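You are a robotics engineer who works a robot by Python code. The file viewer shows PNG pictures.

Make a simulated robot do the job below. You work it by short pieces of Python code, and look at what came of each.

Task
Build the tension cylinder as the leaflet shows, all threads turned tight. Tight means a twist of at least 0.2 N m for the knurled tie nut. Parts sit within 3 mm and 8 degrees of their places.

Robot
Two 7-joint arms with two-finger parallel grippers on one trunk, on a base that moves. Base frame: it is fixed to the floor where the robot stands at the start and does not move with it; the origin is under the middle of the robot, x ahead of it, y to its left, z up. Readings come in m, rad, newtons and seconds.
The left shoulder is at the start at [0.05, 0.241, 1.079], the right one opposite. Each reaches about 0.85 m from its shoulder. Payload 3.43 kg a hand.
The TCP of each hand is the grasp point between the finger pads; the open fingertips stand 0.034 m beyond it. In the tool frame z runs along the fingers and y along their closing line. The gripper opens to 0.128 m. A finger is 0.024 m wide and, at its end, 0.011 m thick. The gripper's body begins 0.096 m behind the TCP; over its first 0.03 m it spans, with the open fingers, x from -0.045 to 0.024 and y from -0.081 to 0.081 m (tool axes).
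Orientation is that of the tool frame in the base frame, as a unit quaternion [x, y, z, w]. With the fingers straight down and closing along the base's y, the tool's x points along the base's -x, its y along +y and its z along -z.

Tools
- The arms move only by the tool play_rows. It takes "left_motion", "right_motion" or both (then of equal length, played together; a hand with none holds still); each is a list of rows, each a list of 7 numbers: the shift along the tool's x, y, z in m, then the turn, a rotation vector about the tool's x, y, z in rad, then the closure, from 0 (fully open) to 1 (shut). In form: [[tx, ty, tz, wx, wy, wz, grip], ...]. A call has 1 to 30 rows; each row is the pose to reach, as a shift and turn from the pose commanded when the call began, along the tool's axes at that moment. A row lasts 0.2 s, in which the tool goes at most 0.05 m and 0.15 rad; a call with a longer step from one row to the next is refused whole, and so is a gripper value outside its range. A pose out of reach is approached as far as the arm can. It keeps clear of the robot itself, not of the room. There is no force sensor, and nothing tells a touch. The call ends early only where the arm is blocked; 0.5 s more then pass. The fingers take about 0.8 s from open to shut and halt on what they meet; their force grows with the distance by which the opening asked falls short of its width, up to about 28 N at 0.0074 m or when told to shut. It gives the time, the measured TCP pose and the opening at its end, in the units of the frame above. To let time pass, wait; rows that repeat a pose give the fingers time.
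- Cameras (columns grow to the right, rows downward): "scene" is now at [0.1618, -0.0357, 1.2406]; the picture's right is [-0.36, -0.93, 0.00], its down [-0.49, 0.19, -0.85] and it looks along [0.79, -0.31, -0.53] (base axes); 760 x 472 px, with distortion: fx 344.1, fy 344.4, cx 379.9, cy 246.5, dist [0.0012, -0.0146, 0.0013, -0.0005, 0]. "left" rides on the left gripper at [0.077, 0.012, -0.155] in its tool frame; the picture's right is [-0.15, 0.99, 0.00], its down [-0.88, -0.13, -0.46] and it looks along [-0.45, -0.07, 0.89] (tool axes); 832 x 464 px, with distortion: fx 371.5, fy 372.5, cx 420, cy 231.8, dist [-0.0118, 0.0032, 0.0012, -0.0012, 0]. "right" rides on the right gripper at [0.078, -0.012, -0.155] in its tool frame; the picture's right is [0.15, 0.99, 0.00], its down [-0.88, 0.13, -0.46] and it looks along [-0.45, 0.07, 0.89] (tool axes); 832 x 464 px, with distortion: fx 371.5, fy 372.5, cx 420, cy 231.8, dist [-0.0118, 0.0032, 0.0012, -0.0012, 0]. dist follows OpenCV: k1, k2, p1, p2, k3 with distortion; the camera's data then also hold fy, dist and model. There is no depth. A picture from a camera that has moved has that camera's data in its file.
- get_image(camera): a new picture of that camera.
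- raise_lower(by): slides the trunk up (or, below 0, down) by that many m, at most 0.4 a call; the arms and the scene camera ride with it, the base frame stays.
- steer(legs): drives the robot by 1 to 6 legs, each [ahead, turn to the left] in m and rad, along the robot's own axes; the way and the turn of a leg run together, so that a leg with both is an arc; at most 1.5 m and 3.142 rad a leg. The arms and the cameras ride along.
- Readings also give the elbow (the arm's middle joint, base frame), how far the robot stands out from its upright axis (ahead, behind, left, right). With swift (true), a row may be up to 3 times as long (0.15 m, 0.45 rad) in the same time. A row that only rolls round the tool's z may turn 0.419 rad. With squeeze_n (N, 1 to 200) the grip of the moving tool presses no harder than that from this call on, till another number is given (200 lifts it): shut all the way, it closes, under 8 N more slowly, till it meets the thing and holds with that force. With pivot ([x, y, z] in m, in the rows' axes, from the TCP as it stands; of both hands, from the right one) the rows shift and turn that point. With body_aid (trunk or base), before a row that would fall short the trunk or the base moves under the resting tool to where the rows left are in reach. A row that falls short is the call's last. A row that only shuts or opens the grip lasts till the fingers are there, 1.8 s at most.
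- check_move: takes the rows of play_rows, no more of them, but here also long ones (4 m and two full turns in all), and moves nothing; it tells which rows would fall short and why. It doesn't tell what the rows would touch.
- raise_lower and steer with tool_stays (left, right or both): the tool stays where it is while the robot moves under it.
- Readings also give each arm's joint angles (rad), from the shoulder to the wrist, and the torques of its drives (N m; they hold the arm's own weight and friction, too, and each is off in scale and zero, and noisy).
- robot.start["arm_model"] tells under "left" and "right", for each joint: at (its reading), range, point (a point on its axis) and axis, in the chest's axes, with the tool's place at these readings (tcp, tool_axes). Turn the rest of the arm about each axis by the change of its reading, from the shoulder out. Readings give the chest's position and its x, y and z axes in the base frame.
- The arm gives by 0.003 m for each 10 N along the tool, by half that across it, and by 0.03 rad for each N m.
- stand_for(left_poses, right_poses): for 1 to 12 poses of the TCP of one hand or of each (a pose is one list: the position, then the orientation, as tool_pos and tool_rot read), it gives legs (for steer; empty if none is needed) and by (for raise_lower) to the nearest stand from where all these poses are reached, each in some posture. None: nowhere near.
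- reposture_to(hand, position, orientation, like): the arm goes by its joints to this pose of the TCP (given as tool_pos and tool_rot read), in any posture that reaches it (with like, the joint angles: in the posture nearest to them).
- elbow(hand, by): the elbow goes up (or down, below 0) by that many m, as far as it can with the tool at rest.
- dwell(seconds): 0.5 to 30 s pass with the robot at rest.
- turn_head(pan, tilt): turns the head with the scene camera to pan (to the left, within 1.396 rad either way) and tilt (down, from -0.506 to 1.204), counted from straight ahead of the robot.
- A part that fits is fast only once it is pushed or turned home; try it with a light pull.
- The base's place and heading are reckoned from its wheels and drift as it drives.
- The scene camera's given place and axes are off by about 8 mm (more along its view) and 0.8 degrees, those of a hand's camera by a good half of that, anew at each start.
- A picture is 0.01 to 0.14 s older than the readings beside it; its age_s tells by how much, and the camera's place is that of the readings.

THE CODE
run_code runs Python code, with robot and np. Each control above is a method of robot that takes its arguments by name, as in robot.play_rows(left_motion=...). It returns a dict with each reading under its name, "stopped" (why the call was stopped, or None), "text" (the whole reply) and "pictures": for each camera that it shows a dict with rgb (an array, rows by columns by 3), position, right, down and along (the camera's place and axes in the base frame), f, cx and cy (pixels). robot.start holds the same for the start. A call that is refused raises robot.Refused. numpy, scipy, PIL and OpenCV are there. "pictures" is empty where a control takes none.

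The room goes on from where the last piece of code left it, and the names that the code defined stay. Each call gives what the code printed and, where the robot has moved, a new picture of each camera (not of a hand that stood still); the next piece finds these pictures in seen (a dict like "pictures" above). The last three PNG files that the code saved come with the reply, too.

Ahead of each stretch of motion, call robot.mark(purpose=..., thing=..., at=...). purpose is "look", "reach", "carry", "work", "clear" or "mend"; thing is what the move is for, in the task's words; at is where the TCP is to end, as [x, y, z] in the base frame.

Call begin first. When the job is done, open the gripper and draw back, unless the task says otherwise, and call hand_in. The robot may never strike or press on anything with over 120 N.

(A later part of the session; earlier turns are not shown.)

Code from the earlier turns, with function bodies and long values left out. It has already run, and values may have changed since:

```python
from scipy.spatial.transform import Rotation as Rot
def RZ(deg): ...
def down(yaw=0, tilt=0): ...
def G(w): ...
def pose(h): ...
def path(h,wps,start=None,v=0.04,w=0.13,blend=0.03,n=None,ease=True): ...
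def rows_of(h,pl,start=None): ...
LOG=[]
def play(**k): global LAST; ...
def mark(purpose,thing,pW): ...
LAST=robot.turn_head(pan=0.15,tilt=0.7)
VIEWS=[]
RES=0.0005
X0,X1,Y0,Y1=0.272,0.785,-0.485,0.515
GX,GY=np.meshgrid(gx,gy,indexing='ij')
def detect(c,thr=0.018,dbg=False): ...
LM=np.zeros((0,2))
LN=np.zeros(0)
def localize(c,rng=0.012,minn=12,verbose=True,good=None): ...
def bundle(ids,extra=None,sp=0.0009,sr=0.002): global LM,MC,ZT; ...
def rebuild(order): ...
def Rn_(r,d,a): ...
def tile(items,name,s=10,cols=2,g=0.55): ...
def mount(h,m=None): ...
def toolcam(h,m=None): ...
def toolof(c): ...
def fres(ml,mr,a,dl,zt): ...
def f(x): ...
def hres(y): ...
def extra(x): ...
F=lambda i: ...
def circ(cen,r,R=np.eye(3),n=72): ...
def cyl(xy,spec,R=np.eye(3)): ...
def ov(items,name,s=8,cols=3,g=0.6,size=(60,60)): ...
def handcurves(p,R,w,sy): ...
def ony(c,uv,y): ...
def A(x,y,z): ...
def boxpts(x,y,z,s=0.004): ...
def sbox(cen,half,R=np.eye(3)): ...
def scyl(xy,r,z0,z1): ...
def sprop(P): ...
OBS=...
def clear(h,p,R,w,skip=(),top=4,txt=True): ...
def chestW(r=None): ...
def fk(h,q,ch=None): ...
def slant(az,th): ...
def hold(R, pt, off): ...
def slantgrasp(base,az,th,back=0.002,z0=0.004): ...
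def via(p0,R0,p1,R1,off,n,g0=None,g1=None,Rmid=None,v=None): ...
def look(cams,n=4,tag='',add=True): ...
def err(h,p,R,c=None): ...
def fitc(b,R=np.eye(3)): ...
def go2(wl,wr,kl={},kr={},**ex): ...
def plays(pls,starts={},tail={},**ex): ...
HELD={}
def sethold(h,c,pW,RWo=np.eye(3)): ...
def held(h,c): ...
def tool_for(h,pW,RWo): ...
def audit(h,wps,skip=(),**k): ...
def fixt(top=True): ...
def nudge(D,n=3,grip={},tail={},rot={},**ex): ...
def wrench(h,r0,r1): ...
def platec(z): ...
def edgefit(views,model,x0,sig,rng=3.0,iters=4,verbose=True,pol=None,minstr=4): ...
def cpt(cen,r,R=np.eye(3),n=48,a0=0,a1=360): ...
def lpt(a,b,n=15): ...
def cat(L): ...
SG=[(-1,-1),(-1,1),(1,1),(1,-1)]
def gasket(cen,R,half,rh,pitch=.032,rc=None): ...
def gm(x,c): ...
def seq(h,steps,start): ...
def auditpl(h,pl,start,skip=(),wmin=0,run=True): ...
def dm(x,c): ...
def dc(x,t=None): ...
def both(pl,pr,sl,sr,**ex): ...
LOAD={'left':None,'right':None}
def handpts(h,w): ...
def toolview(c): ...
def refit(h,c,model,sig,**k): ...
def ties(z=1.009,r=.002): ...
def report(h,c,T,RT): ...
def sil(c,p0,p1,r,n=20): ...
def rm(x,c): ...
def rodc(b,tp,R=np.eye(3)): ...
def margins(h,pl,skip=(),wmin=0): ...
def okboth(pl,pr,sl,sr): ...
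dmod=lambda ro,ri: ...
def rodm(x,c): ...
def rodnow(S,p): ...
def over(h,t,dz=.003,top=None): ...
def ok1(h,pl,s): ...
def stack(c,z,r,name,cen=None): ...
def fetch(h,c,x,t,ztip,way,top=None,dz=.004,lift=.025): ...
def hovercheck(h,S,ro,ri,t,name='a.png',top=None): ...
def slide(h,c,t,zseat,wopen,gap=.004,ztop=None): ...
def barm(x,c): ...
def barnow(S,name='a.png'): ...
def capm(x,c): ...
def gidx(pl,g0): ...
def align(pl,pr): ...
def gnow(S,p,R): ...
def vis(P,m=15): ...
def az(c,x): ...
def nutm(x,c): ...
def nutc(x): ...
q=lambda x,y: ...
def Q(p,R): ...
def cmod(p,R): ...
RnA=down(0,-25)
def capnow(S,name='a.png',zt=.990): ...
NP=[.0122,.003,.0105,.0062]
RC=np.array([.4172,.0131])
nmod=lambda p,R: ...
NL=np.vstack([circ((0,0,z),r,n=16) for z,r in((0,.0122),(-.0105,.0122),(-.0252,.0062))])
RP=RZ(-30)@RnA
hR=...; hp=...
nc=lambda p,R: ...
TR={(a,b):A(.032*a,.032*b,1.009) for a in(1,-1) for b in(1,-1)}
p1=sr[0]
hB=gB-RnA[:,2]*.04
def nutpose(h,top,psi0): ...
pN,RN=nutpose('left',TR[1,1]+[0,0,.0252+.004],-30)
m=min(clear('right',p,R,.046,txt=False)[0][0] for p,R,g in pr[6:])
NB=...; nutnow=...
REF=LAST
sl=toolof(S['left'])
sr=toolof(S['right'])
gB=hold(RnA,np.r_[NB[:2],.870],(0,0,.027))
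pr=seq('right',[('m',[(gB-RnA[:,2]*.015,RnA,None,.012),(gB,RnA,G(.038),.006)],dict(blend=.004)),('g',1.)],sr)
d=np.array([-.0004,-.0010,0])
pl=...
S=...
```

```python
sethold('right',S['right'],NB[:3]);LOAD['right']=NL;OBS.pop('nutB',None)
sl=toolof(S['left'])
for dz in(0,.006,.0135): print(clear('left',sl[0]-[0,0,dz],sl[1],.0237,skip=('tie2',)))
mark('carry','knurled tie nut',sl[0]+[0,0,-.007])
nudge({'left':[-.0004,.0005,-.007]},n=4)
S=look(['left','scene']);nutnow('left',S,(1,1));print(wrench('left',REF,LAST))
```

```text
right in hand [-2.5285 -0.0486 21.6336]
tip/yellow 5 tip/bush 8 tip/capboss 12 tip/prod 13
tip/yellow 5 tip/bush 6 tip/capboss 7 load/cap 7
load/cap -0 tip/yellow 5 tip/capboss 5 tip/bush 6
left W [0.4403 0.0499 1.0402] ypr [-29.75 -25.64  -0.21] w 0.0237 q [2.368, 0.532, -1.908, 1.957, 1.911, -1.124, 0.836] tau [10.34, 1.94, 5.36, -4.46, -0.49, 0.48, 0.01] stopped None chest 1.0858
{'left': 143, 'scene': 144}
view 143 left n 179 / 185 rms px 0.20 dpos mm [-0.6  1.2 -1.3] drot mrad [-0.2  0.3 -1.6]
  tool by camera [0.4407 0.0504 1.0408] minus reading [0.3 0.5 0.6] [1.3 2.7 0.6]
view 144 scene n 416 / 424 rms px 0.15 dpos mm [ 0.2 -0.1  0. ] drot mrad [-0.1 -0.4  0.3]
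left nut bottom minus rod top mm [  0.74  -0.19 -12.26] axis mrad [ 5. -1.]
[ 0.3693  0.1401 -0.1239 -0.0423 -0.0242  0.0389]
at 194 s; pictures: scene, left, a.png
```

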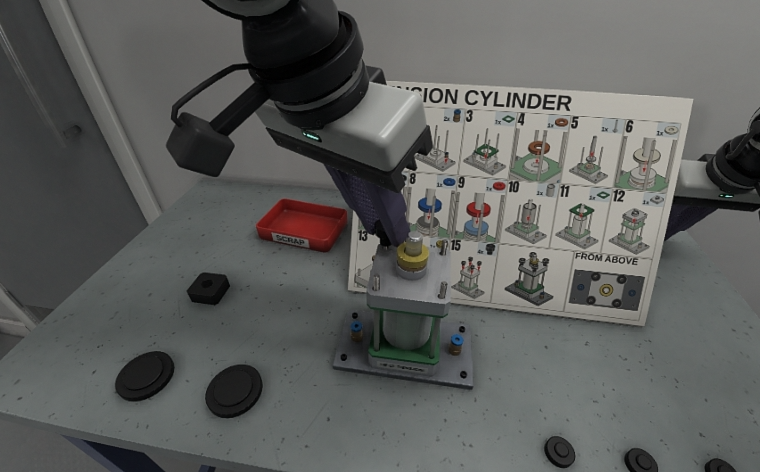

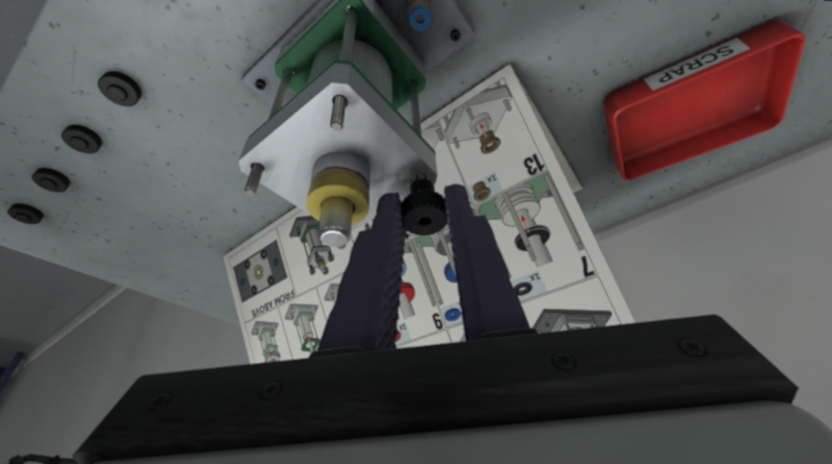

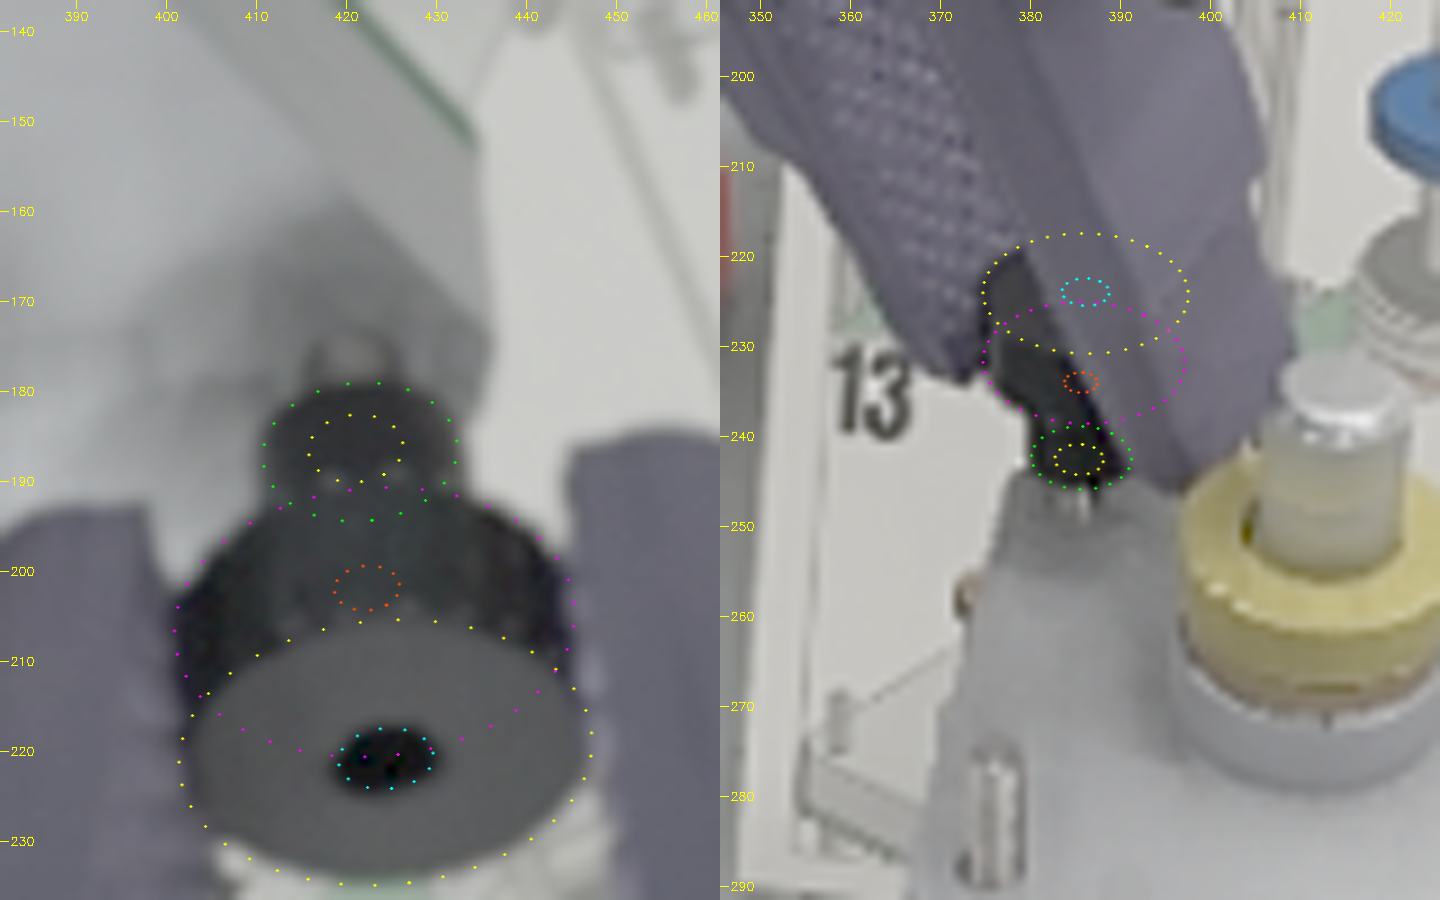

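```python
mark('carry','knurled tie nut',toolof(S['left'])[0]+[0,0,-.005])
nudge({'left':[-.0006,.0001,-.0062]},n=4)
S=look(['left','scene']);nutnow('left',S,(1,1));print(wrench('left',REF,LAST))
```

```text
left W [0.4405 0.0492 1.0386] ypr [-29.67 -25.85  -0.11] w 0.0237 q [2.365, 0.534, -1.911, 1.97, 1.895, -1.115, 0.85] tau [7.4, 0.05, 3.55, -1.6, 0.4, 0.29, 0.04] stopped None chest 1.0859
{'left': 145, 'scene': 146}
view 145 left n 187 / 193 rms px 0.22 dpos mm [ 0.2  1.3 -0.5] drot mrad [-2.1  0.6 -1.4]
  tool by camera [0.4399 0.0503 1.0381] minus reading [-0.7  1.2 -0.5] [ 0.2  0.  -0.8]
view 146 scene n 413 / 419 rms px 0.15 dpos mm [ 0.  -0.1 -0.1] drot mrad [-0.1 -0.7  0.2]
left nut bottom minus rod top mm [  0.26  -0.29 -14.82] axis mrad [-1.5  0.5]
[-1.3216 -1.8413 -8.0021 -0.0006 -0.1402  0.094 ]
at 195 s; pictures: scene, a.png
```

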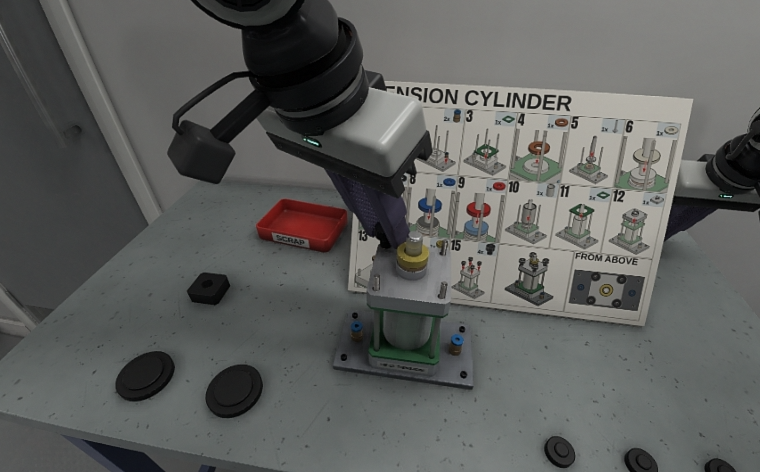

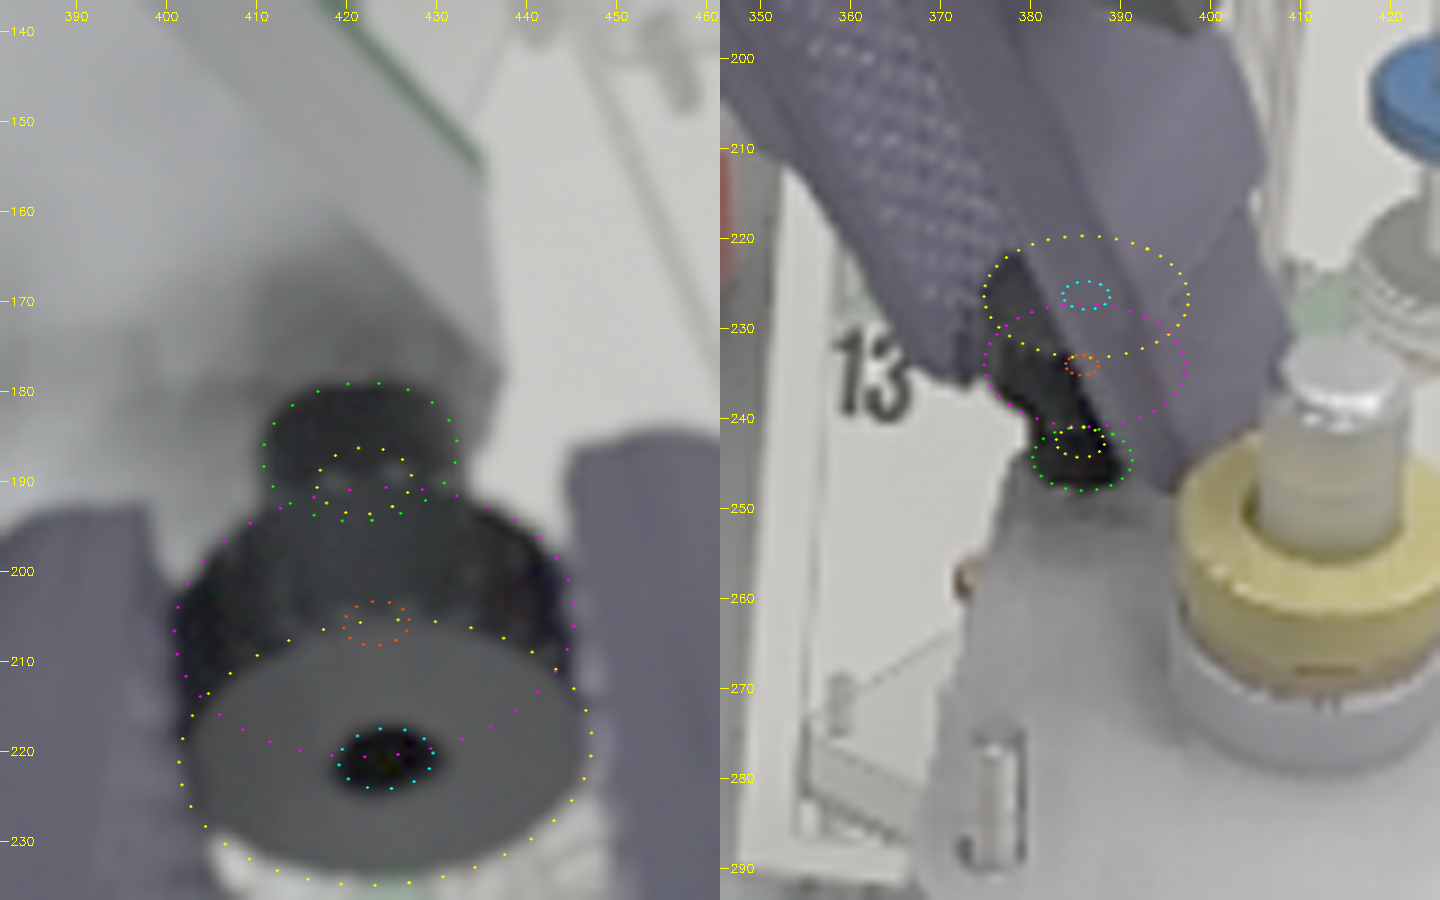

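```python
LOAD['left']=None
sl=toolof(S['left']);ax=TR[1,1][:2]+[.0002,-.0002];ztop=1.0194
Y0=88
def vpose(ax,ztip,yaw): return np.r_[ax,ztip+.034],down(yaw)
a0=sl[0]+sl[1]@[0,0,.027]
pl=[(sl[0]+[0,0,.002],sl[1],1.),(sl[0]+[0,0,.003],sl[1],G(.031))]
pl=[(sl[0],sl[1],G(.031))]
for t in(.15,.4,.7,1.):
    R=down(-30+10*t,-25.8*(1-t));a=a0+(np.r_[ax,1.026]-a0)*min(1,t*1.4)
    pl.append((a-R@[0,0,.027],R,G(.031)))
for y in np.linspace(-20,Y0,7)[1:]: pl.append((pl[4][0],down(y),G(.031)))
pg,Rg=vpose(ax,ztop-.009,Y0)
pl+=[(pg+[0,0,.003],Rg,G(.031)),(pg,Rg,G(.031))]
margins('left',pl,skip=('tie2',));ok1('left',pl,sl)
rr=rows_of('left',pl,sl);ext=[rr[-1]]
for y in(0,-90,-180,-235,-245,-260):
    print(y,robot.check_move(left_motion=rr+rows_of('left',[(pg,down(v),1.) for v in np.linspace(Y0,y,12)[1:]],sl))['text'][:200])
```

```text
left 13 rows: tip/yellow 1@2 tip/capboss 2@0 tip/bush 2@0 finger/prod 8@0 tip/prod 8@3 tip/cap 29@6
every row is in reach
0 every row is in reach
-90 every row is in reach
-180 every row is in reach
-235 every row is in reach
-245 left hand would fall short: row 23, 24 (row 23: joint 3, 5, 7 at its end (1 is at the shoulder); short by 0.002 m and 0.192 rad; another posture of the arm reaches the last pose; with body_aid the rob
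-260 every row is in reach
at 195 s; pictures: scene
```

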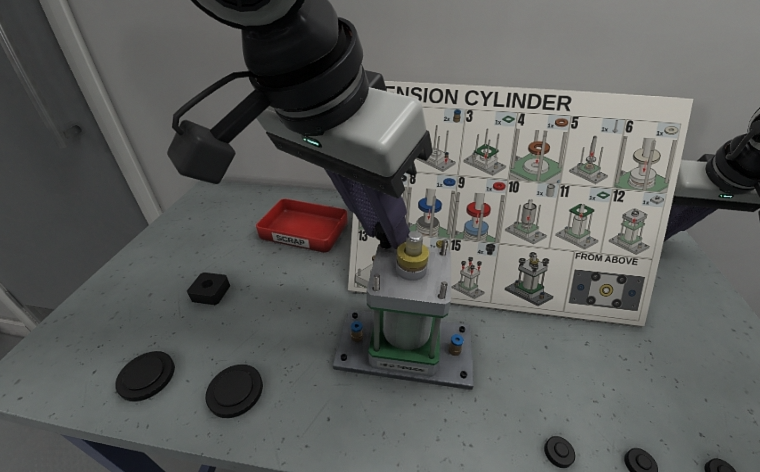

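```python
sc=(sl[0]+[-.0002,0,-.0036],sl[1])
go=G(.029)
pl=[(sl[0],sl[1],1.),(sl[0],sl[1],go)]
for t in(.15,.4,.7,1.):
    R=down(-30+10*t,-25.8*(1-t));a=a0+(np.r_[ax,1.027]-a0)*min(1,t*1.8)
    pl.append((a-R@[0,0,.027],R,go))
pu=pl[-1][0]
for y in np.linspace(-20,Y0,7)[1:]: pl.append((pu,down(y),go))
pl+=[(pg+[0,0,.004],Rg,go),(pg,Rg,go)]
margins('left',pl,skip=('tie2',),wmin=.024)
if ok1('left',pl,sc):
    mark('reach','knurled tie nut',pg);plays({'left':pl},{'left':sc})
    S=look(['left','scene']);err('left',pg,Rg,S['left'])
    def nutat(h,S,rod,z0,name='a.png',sig=.002):
        x=edgefit([S[h]],lambda x,c:cat([cpt(x[:3],.0122),cpt(x[:3],.0029,n=16)]),np.r_[TR[rod][:2],z0],[.0004,.0004,sig],rng=3)
        cv=nc(x[:3],np.eye(3))+[circ(np.r_[TR[rod][:2],.990],.0062,n=40)]
        ov([(S[k],x[:3]-[0,0,.012],cv) for k in S],name,s=9,size=(80,100),g=.45)
        tp,tR=toolof(S[h]);print('nut in tool',np.round(tR.T@(x[:3]-tp)*1e3,2));return x
    xn=nutat('left',S,(1,1),1.0194)
```

```text
left 14 rows: tip/yellow 2@2 tip/capboss 3@1 tip/bush 3@1 finger/prod 8@1 tip/prod 9@4 tip/cap 12@0
every row is in reach
left W [0.4496 0.045  1.044 ] ypr [88.18 -0.31  0.09] w 0.0287 q [2.37, 0.195, -2.082, 1.429, 2.391, -1.457, 2.512] tau [12.46, 4.03, 4.83, -4.82, -0.05, -0.06, -0.07] stopped None chest 1.0872
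{'left': 147, 'scene': 148}
view 147 left n 86 / 86 rms px 0.00 dpos mm [-1.  -2.9  0.8] drot mrad [-7.4  0.7 -6.7]
  tool by camera [0.4491 0.0393 1.0457] minus reading [-0.5 -5.7  1.7] [-8.1  1.8 -6.8]
no overlap
left err mm [-0.6 -5.2  1.3] mrad [-2.6  3.2 -3.7]
fit [ 449.77   44.87 1021.94] +- [0.22 0.37 0.88] inl [(4, 8)]
nut in tool [-5.65 -0.49 23.71]
at 199 s; pictures: scene, left, a.png
```

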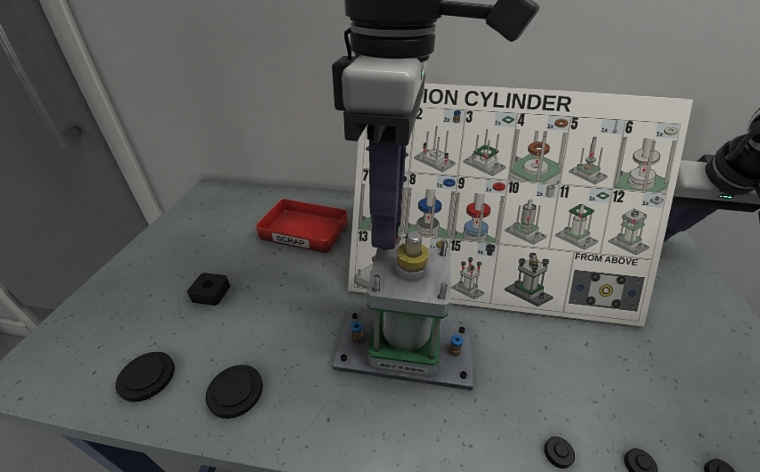

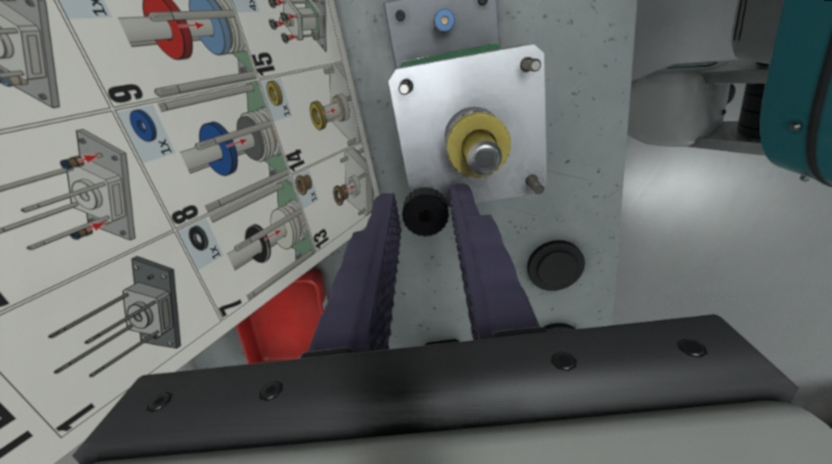

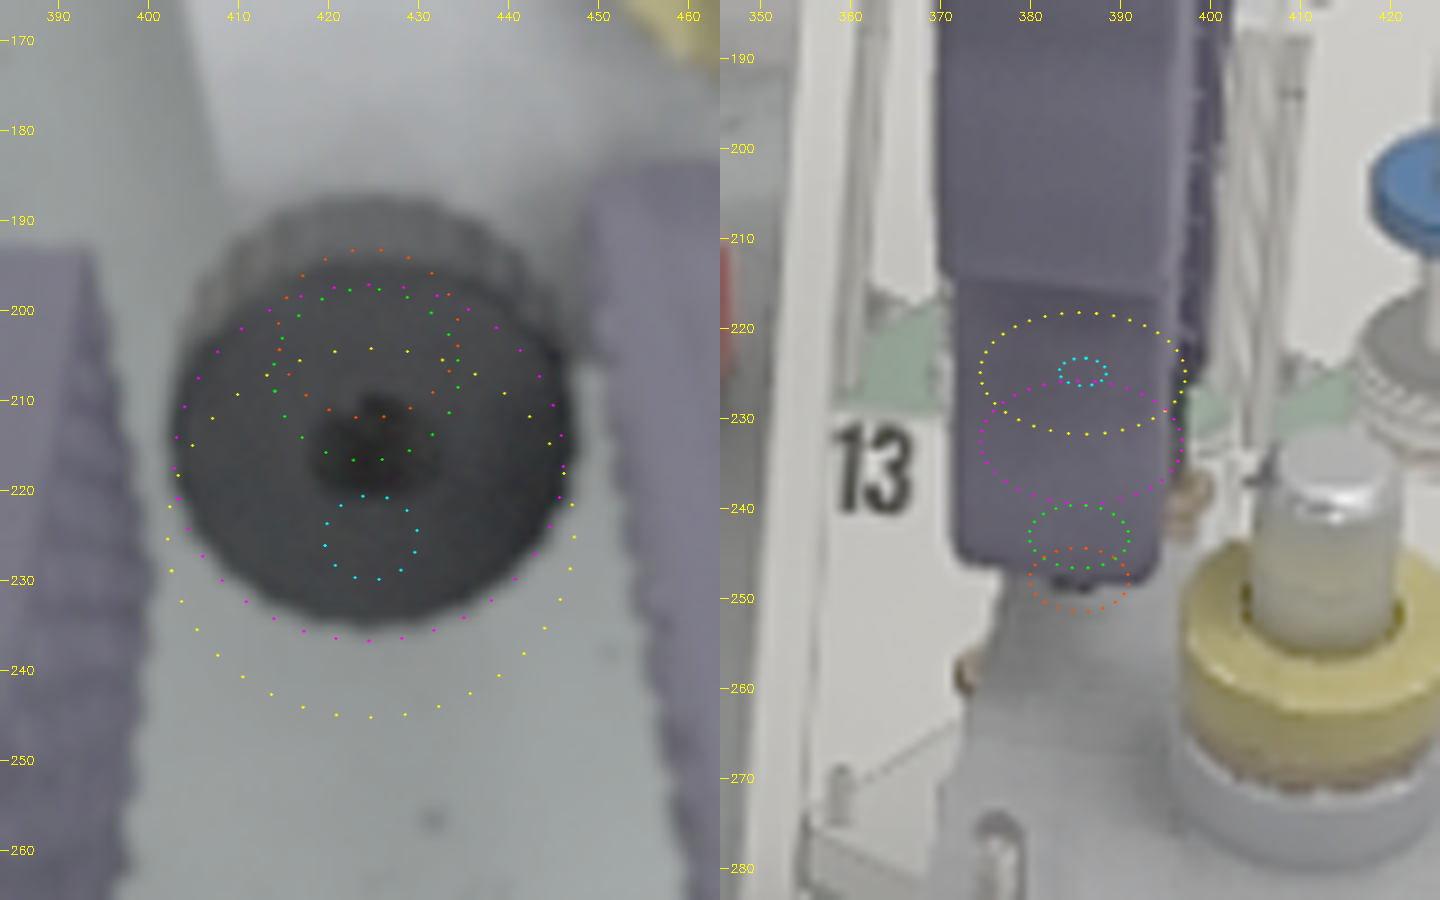

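```python
YAW0=88;Y0=float(GY[0,0]);print(X0,Y0,GX[0,0],RES,LM.min(0),LM.max(0),LN.max())
i_,j_=VIEWS[147]['m'];print(np.unique(j_))
for j in np.array(j_): pass
LN[np.unique(j_)]-=1
for i in(147,148):
    c=VIEWS[i];c.pop('fit',None);c.pop('m',None);detect(c);localize(c)
err('left',pg,Rg,S['left']);xn=nutat('left',S,(1,1),1.0194)
```

```text
0.272 -0.485 0.272 0.0005 [ 0.2718 -0.4852] [0.7835 0.5123] 92.0
[916]
view 147 left n 83 / 86 rms px 0.16 dpos mm [-0.1  0.6 -0.6] drot mrad [-0.5 -1.4  0.6]
view 148 scene n 414 / 420 rms px 0.15 dpos mm [ 0.2 -0.2  0. ] drot mrad [-0.1 -0.1  0.3]
left err mm [ 0.1 -0.6  0.5] mrad [4.3 1.  3.7]
fit [ 449.53   44.61 1019.25] +- [0.08 0.27 0.57] inl [(39, 55)]
nut in tool [-0.55  0.3  25.61]
at 199 s; pictures: a.png
```

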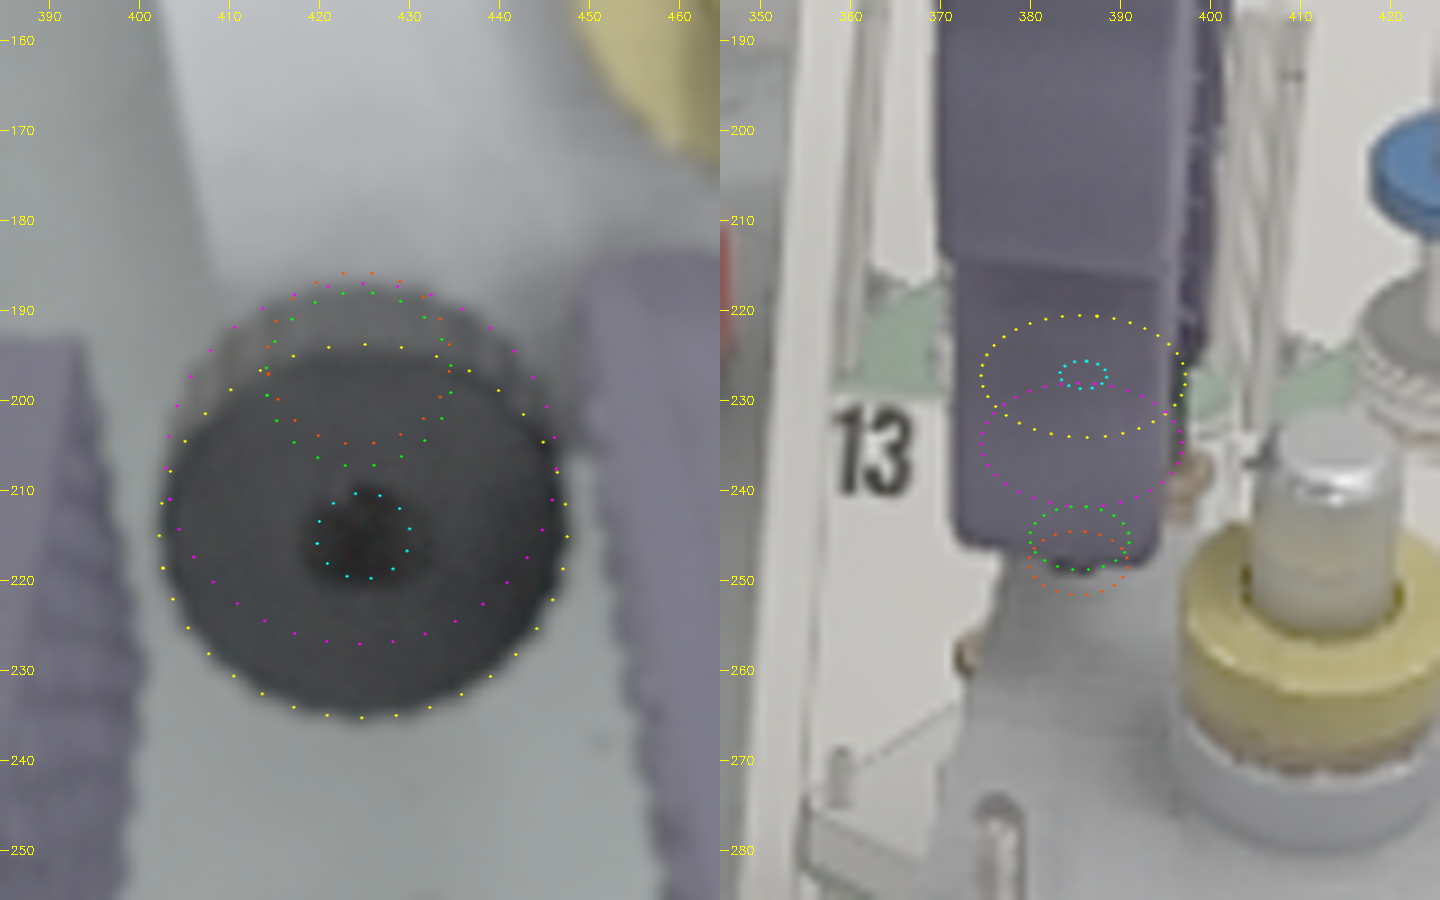

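```python
REF=LAST
def prof(n):
    v=np.ones(n);v[0]=.6;v[-1]=.6;return np.cumsum(v)/v.sum()
def nrows(ang): return int(np.ceil(abs(ang)/.41+.8))
def stroke_rows(ang,dz,pre=0.):
    n=nrows(ang);rr=[[0,0,0,0,0,0,1.]]
    for i,t in enumerate(prof(n)): rr.append([0,0,float(pre*min(1,(i+1)/2)+dz*t),0,0,float(ang*t),1.])
    return rr
z0=toolof(S['left'])[0][2]
rr=stroke_rows(5.4,.001,.0015);print(len(rr),robot.check_move(left_motion=rr)['text'])
mark('work','knurled tie nut',pg-[0,0,.001])
try: play(left_motion=rr)
except robot.Refused as e: print('refused',e)
S=look(['left','scene']);print('dz',(toolof(S['left'])[0][2]-z0)*1e3,wrench('left',REF,LAST));xn=nutat('left',S,(1,1),1.0185)
```

```text
15 every row is in reach
left W [0.4499 0.0455 1.0443] ypr [138.61  -0.13  -0.19] w 0.0223 q [1.915, 0.283, -1.424, 1.438, 1.874, -1.847, -2.644] tau [11.58, 2.22, 5.0, -1.57, -0.19, 0.04, -0.08] stopped None chest 1.087
{'left': 149, 'scene': 150}
view 149 left n 241 / 248 rms px 0.17 dpos mm [-0.1  0.1 -0.3] drot mrad [ 1.5 -0.8  4.3]
  tool by camera [0.4495 0.044  1.044 ] minus reading [-0.3 -1.5 -0.3] [-1.1 -2.6  0.6]
view 150 scene n 417 / 420 rms px 0.15 dpos mm [ 0.1 -0.2 -0.1] drot mrad [-0.2 -0.4  0.3]
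dz -0.8142498854810665 [-2.7039 -1.8653 -3.0244  0.298  -0.5851 -0.0745]
fit [ 449.29   44.63 1017.83] +- [0.19 0.23 0.62] inl [(31, 47)]
nut in tool [-0.59 -0.19 26.21]
at 203 s; pictures: scene, left, a.png
```

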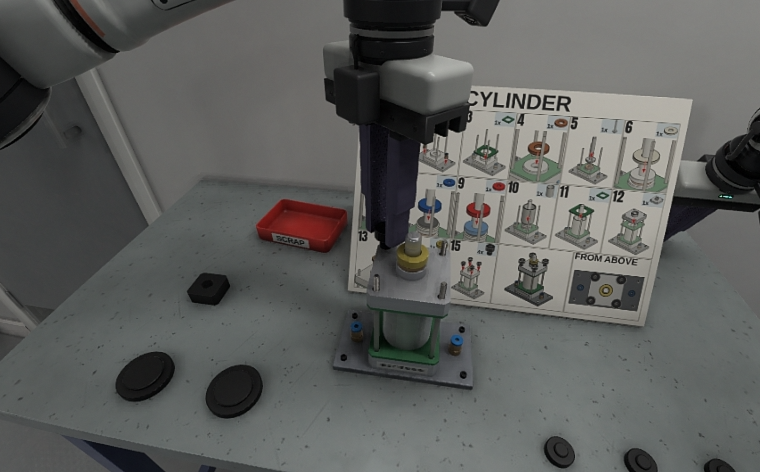

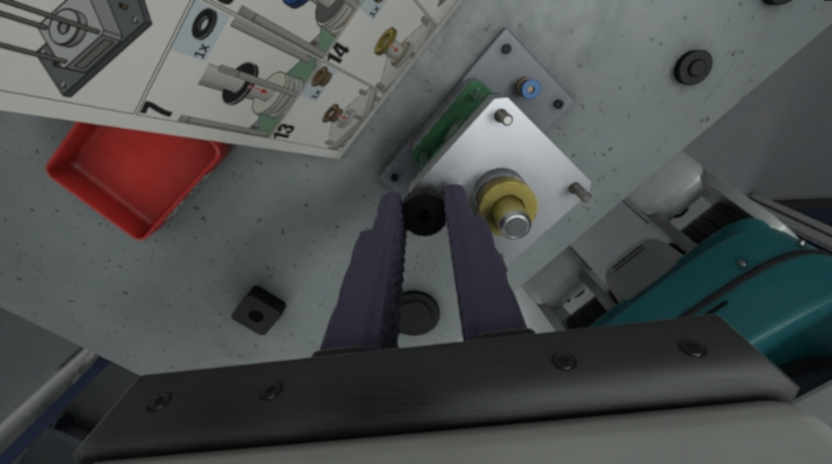

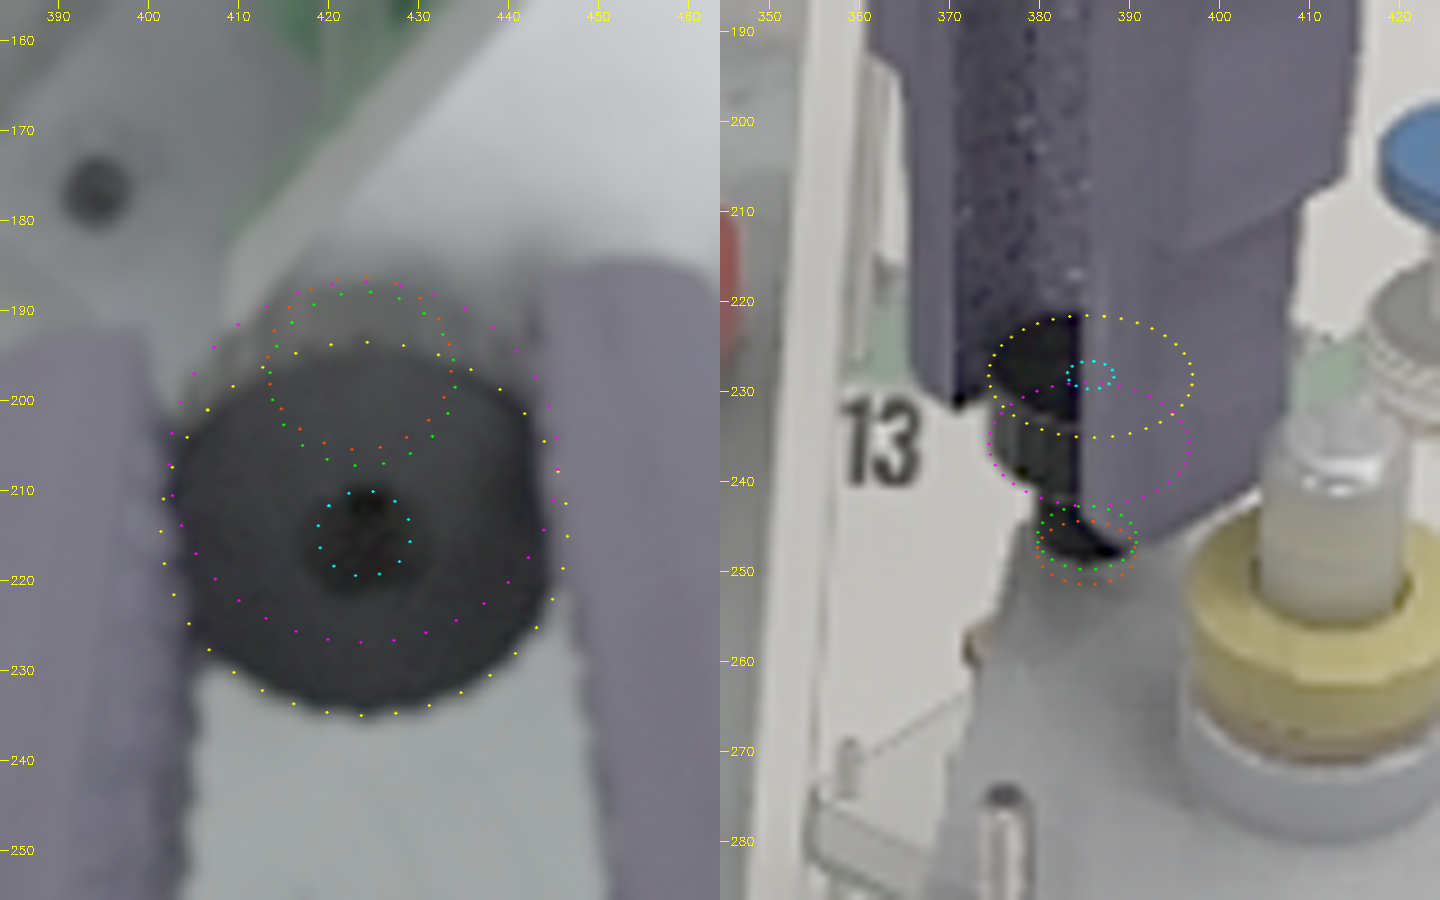

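```python
def cycle_rows(ang=5.6,back=None,up=0.,dz=None,d=(0,0)):
    back=ang if back is None else back;dz=ang/(2*np.pi)*.001 if dz is None else dz
    def pf(a):
        n=int(np.ceil(abs(a)/.418+.6-1e-9));v=np.ones(n);v[0]=v[-1]=.7;return np.cumsum(v)/v.sum()
    go=G(.0287);rr=[[0,0,0,0,0,0,go]]
    for t in pf(back): rr.append([d[0]*t,d[1]*t,-up*t,0,0,-back*t,go])
    rr.append(rr[-1][:6]+[1.])
    for t in pf(ang): rr.append([d[0],d[1],-up+dz*t,0,0,-back+ang*t,1.])
    return [list(map(float,r)) for r in rr]
for k in range(2):
    rr=cycle_rows(up=.0012 if k==0 else 0)
    t=robot.check_move(left_motion=rr)['text'];print(len(rr),t)
    if not t.startswith('every'): break
    mark('work','knurled tie nut',pose('left')[0]-[0,0,.0009])
    r=play(left_motion=rr)
    if r['stopped']: break
    S=look(['left','scene']);print(toolof(S['left'])[0]);xn=nutat('left',S,(1,1),1.0175-.0009*k,name='ab'[k]+'.png')
```

```text
30 every row is in reach
left W [0.4485 0.0445 1.0427] ypr [138.68  -0.23  -0.12] w 0.0223 q [1.904, 0.278, -1.412, 1.431, 1.864, -1.859, -2.642] tau [12.41, 2.44, 5.38, -1.36, 0.07, 0.03, -0.11] stopped None chest 1.0859
{'left': 151, 'scene': 152}
view 151 left n 238 / 244 rms px 0.17 dpos mm [-0.1  0.1  0.5] drot mrad [-0.5 -1.9 -0.7]
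  tool by camera [0.45   0.0436 1.0431] minus reading [ 1.5 -0.8  0.4] [-0.  -2.1 -2. ]
view 152 scene n 408 / 416 rms px 0.15 dpos mm [ 0.1 -0.2 -0. ] drot mrad [-0.1 -0.5  0.3]
[0.45   0.0436 1.0431]
fit [ 449.34   44.58 1016.98] +- [0.2  0.22 0.6 ] inl [(32, 50)]
nut in tool [-1.04 -0.2  26.15]
30 every row is in reach
left W [0.4496 0.0451 1.0408] ypr [138.68  -0.39  -0.14] w 0.0223 q [1.925, 0.283, -1.447, 1.438, 1.888, -1.834, -2.646] tau [15.95, 2.71, 7.66, -2.86, -0.31, -0.01, 0.06] stopped None chest 1.086
{'left': 153, 'scene': 154}
view 153 left n 240 / 246 rms px 0.18 dpos mm [-1.2  0.5 -0.2] drot mrad [ 1.  -2.  -0.5]
  tool by camera [0.4493 0.0442 1.0412] minus reading [-0.3 -0.9  0.4] [-0.5 -3.  -1.4]
view 154 scene n 416 / 418 rms px 0.15 dpos mm [ 0.1 -0.1 -0. ] drot mrad [-0.1 -0.4  0.3]
[0.4493 0.0442 1.0412]
fit [ 449.32   44.61 1016.25] +- [0.2  0.23 0.63] inl [(30, 49)]
nut in tool [-0.17 -0.21 25.  ]
at 219 s; pictures: scene, a.png, b.png
```

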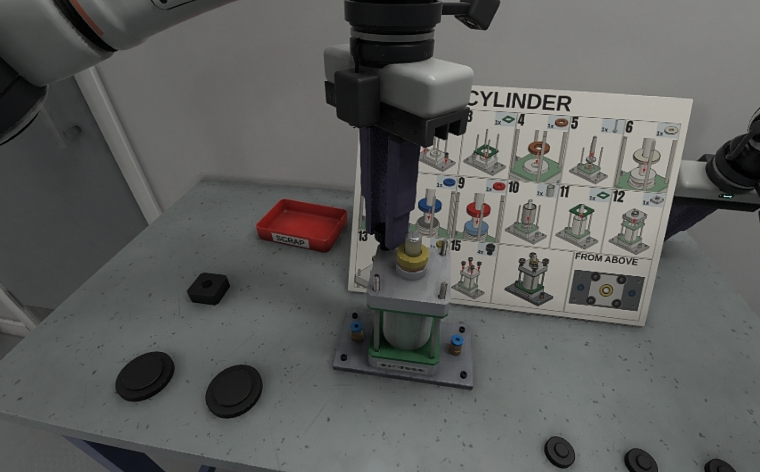

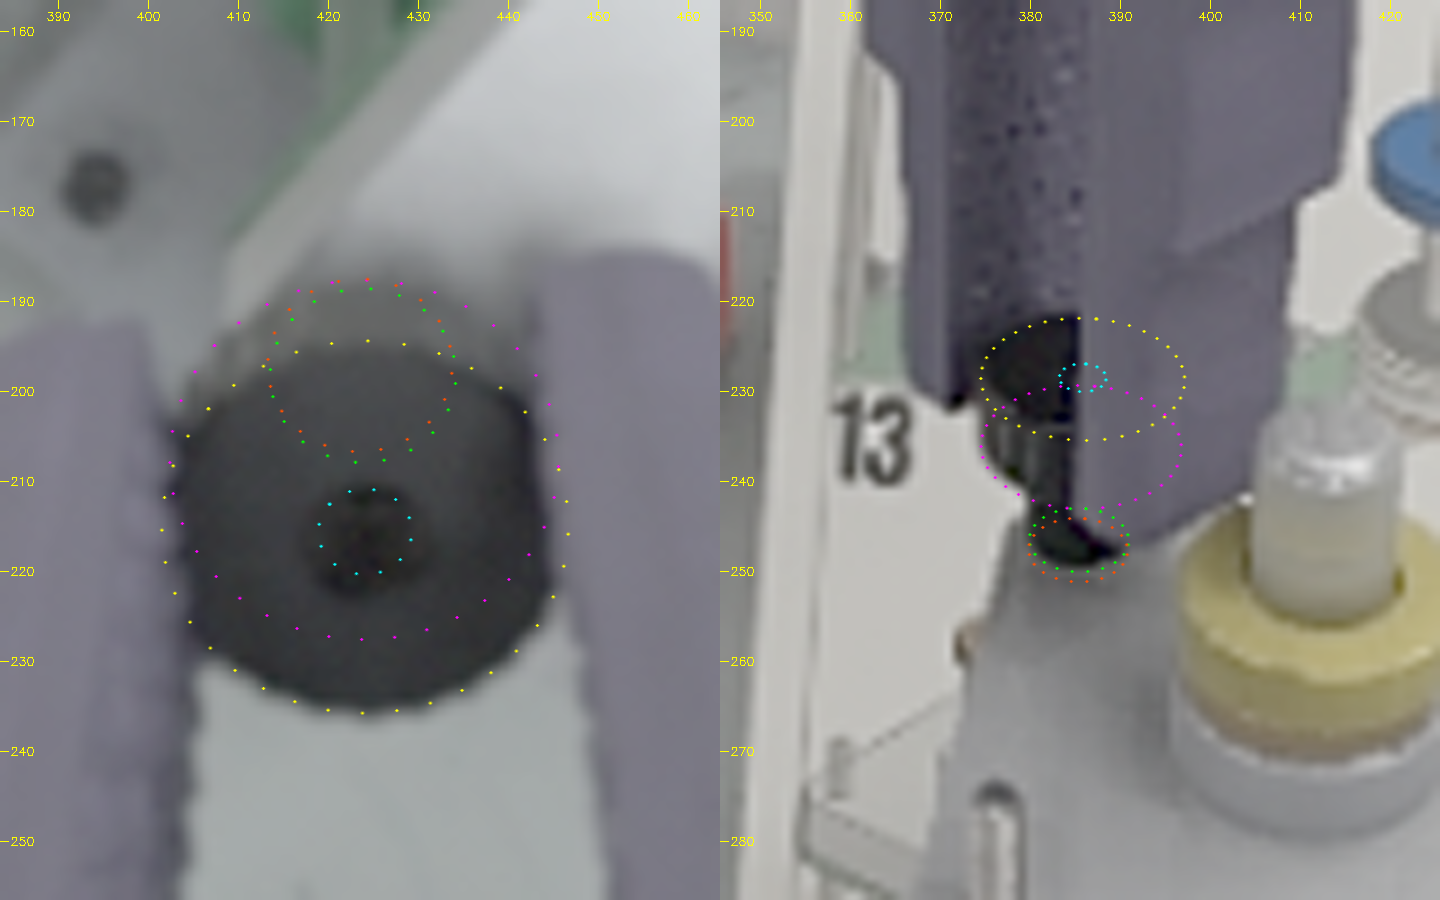

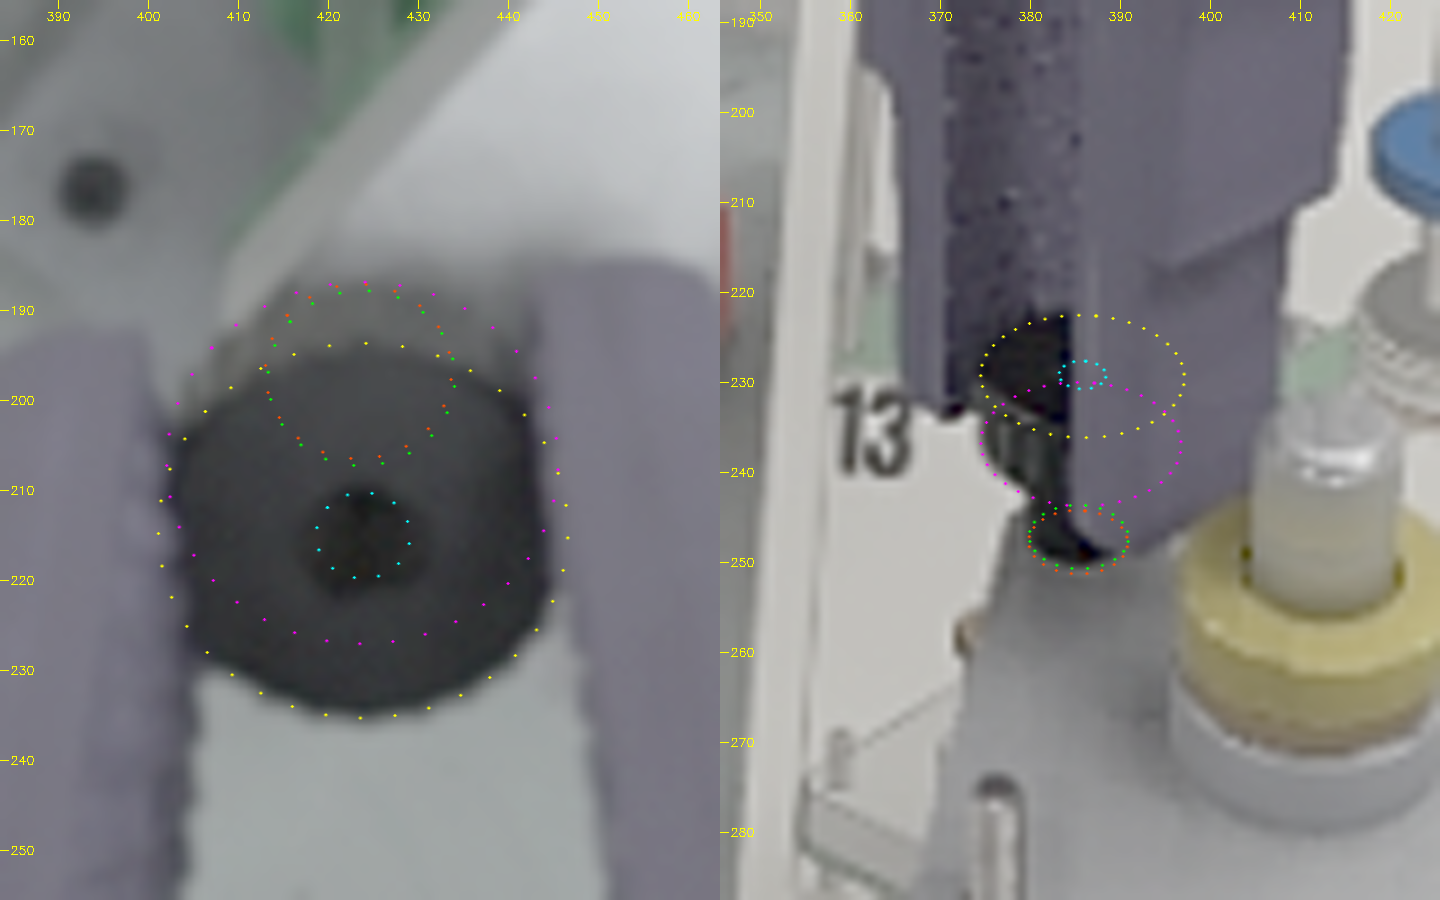

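```python
def nutz(c,rod,z0,arcs=((-.0252,.0064,140,215),(-.0105,.0122,95,160),(0,.0122,20,80)),v=True):
    xy_=TR[rod][:2]
    x=edgefit([c],lambda x,c_:cat([cpt(np.r_[xy_+[0,x[1]],x[0]+dz],r,n=16,a0=a0_,a1=a1_) for dz,r,a0_,a1_ in arcs]),[z0,0],[.002,.0002],rng=2,verbose=v);return x[0]
for i,z in((146,1.0194),(150,1.0185),(152,1.0176),(154,1.0167)): nutz(VIEWS[i],(1,1),z)
print(wrench('left',LOG[-2],LAST))
```

```text
fit [1019.73   -0.01] +- [0.17 0.14] inl [(37, 37)]
fit [1018.74   -0.06] +- [0.15 0.12] inl [(47, 48)]
fit [1017.8    -0.04] +- [0.14 0.13] inl [(47, 48)]
fit [1016.84   -0.06] +- [0.15 0.12] inl [(46, 48)]
[1.3432 0.0178 8.6955 0.0854 0.03   0.1686]
at 219 s; pictures: none, as the robot has not moved
```

```python
rr=cycle_rows(dz=.00097)
t=robot.check_move(left_motion=rr)['text'];print(len(rr),t)
if t.startswith('every'):
    mark('work','knurled tie nut',pose('left')[0]-[0,0,.001]);r=play(left_motion=rr)
    S=look(['left','scene']);print(toolof(S['left'])[0]);nutz(S['scene'],(1,1),1.016);xn=nutat('left',S,(1,1),1.016,sig=.0005)
```

```text
30 every row is in reach
left W [0.45   0.0455 1.0411] ypr [138.52  -0.23  -0.12] w 0.0223 q [1.916, 0.283, -1.435, 1.436, 1.881, -1.84, -2.648] tau [13.28, 2.87, 5.97, -2.72, -0.79, 0.22, -0.09] stopped None chest 1.0862
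{'left': 155, 'scene': 156}
view 155 left n 239 / 244 rms px 0.17 dpos mm [ 0.5 -0.3 -0.1] drot mrad [ 1.  -1.2  4.1]
  tool by camera [0.4495 0.0442 1.0419] minus reading [-0.6 -1.3  0.8] [-1.4 -1.6  1.1]
view 156 scene n 411 / 416 rms px 0.14 dpos mm [ 0.2 -0.1 -0. ] drot mrad [-0.1 -0.3  0.3]
[0.4495 0.0442 1.0419]
fit [1016.2    -0.01] +- [0.14 0.12] inl [(46, 48)]
fit [ 449.35   44.54 1015.64] +- [0.14 0.16 0.4 ] inl [(31, 49)]
nut in tool [-0.28 -0.16 26.28]
at 226 s; pictures: scene, a.png
```

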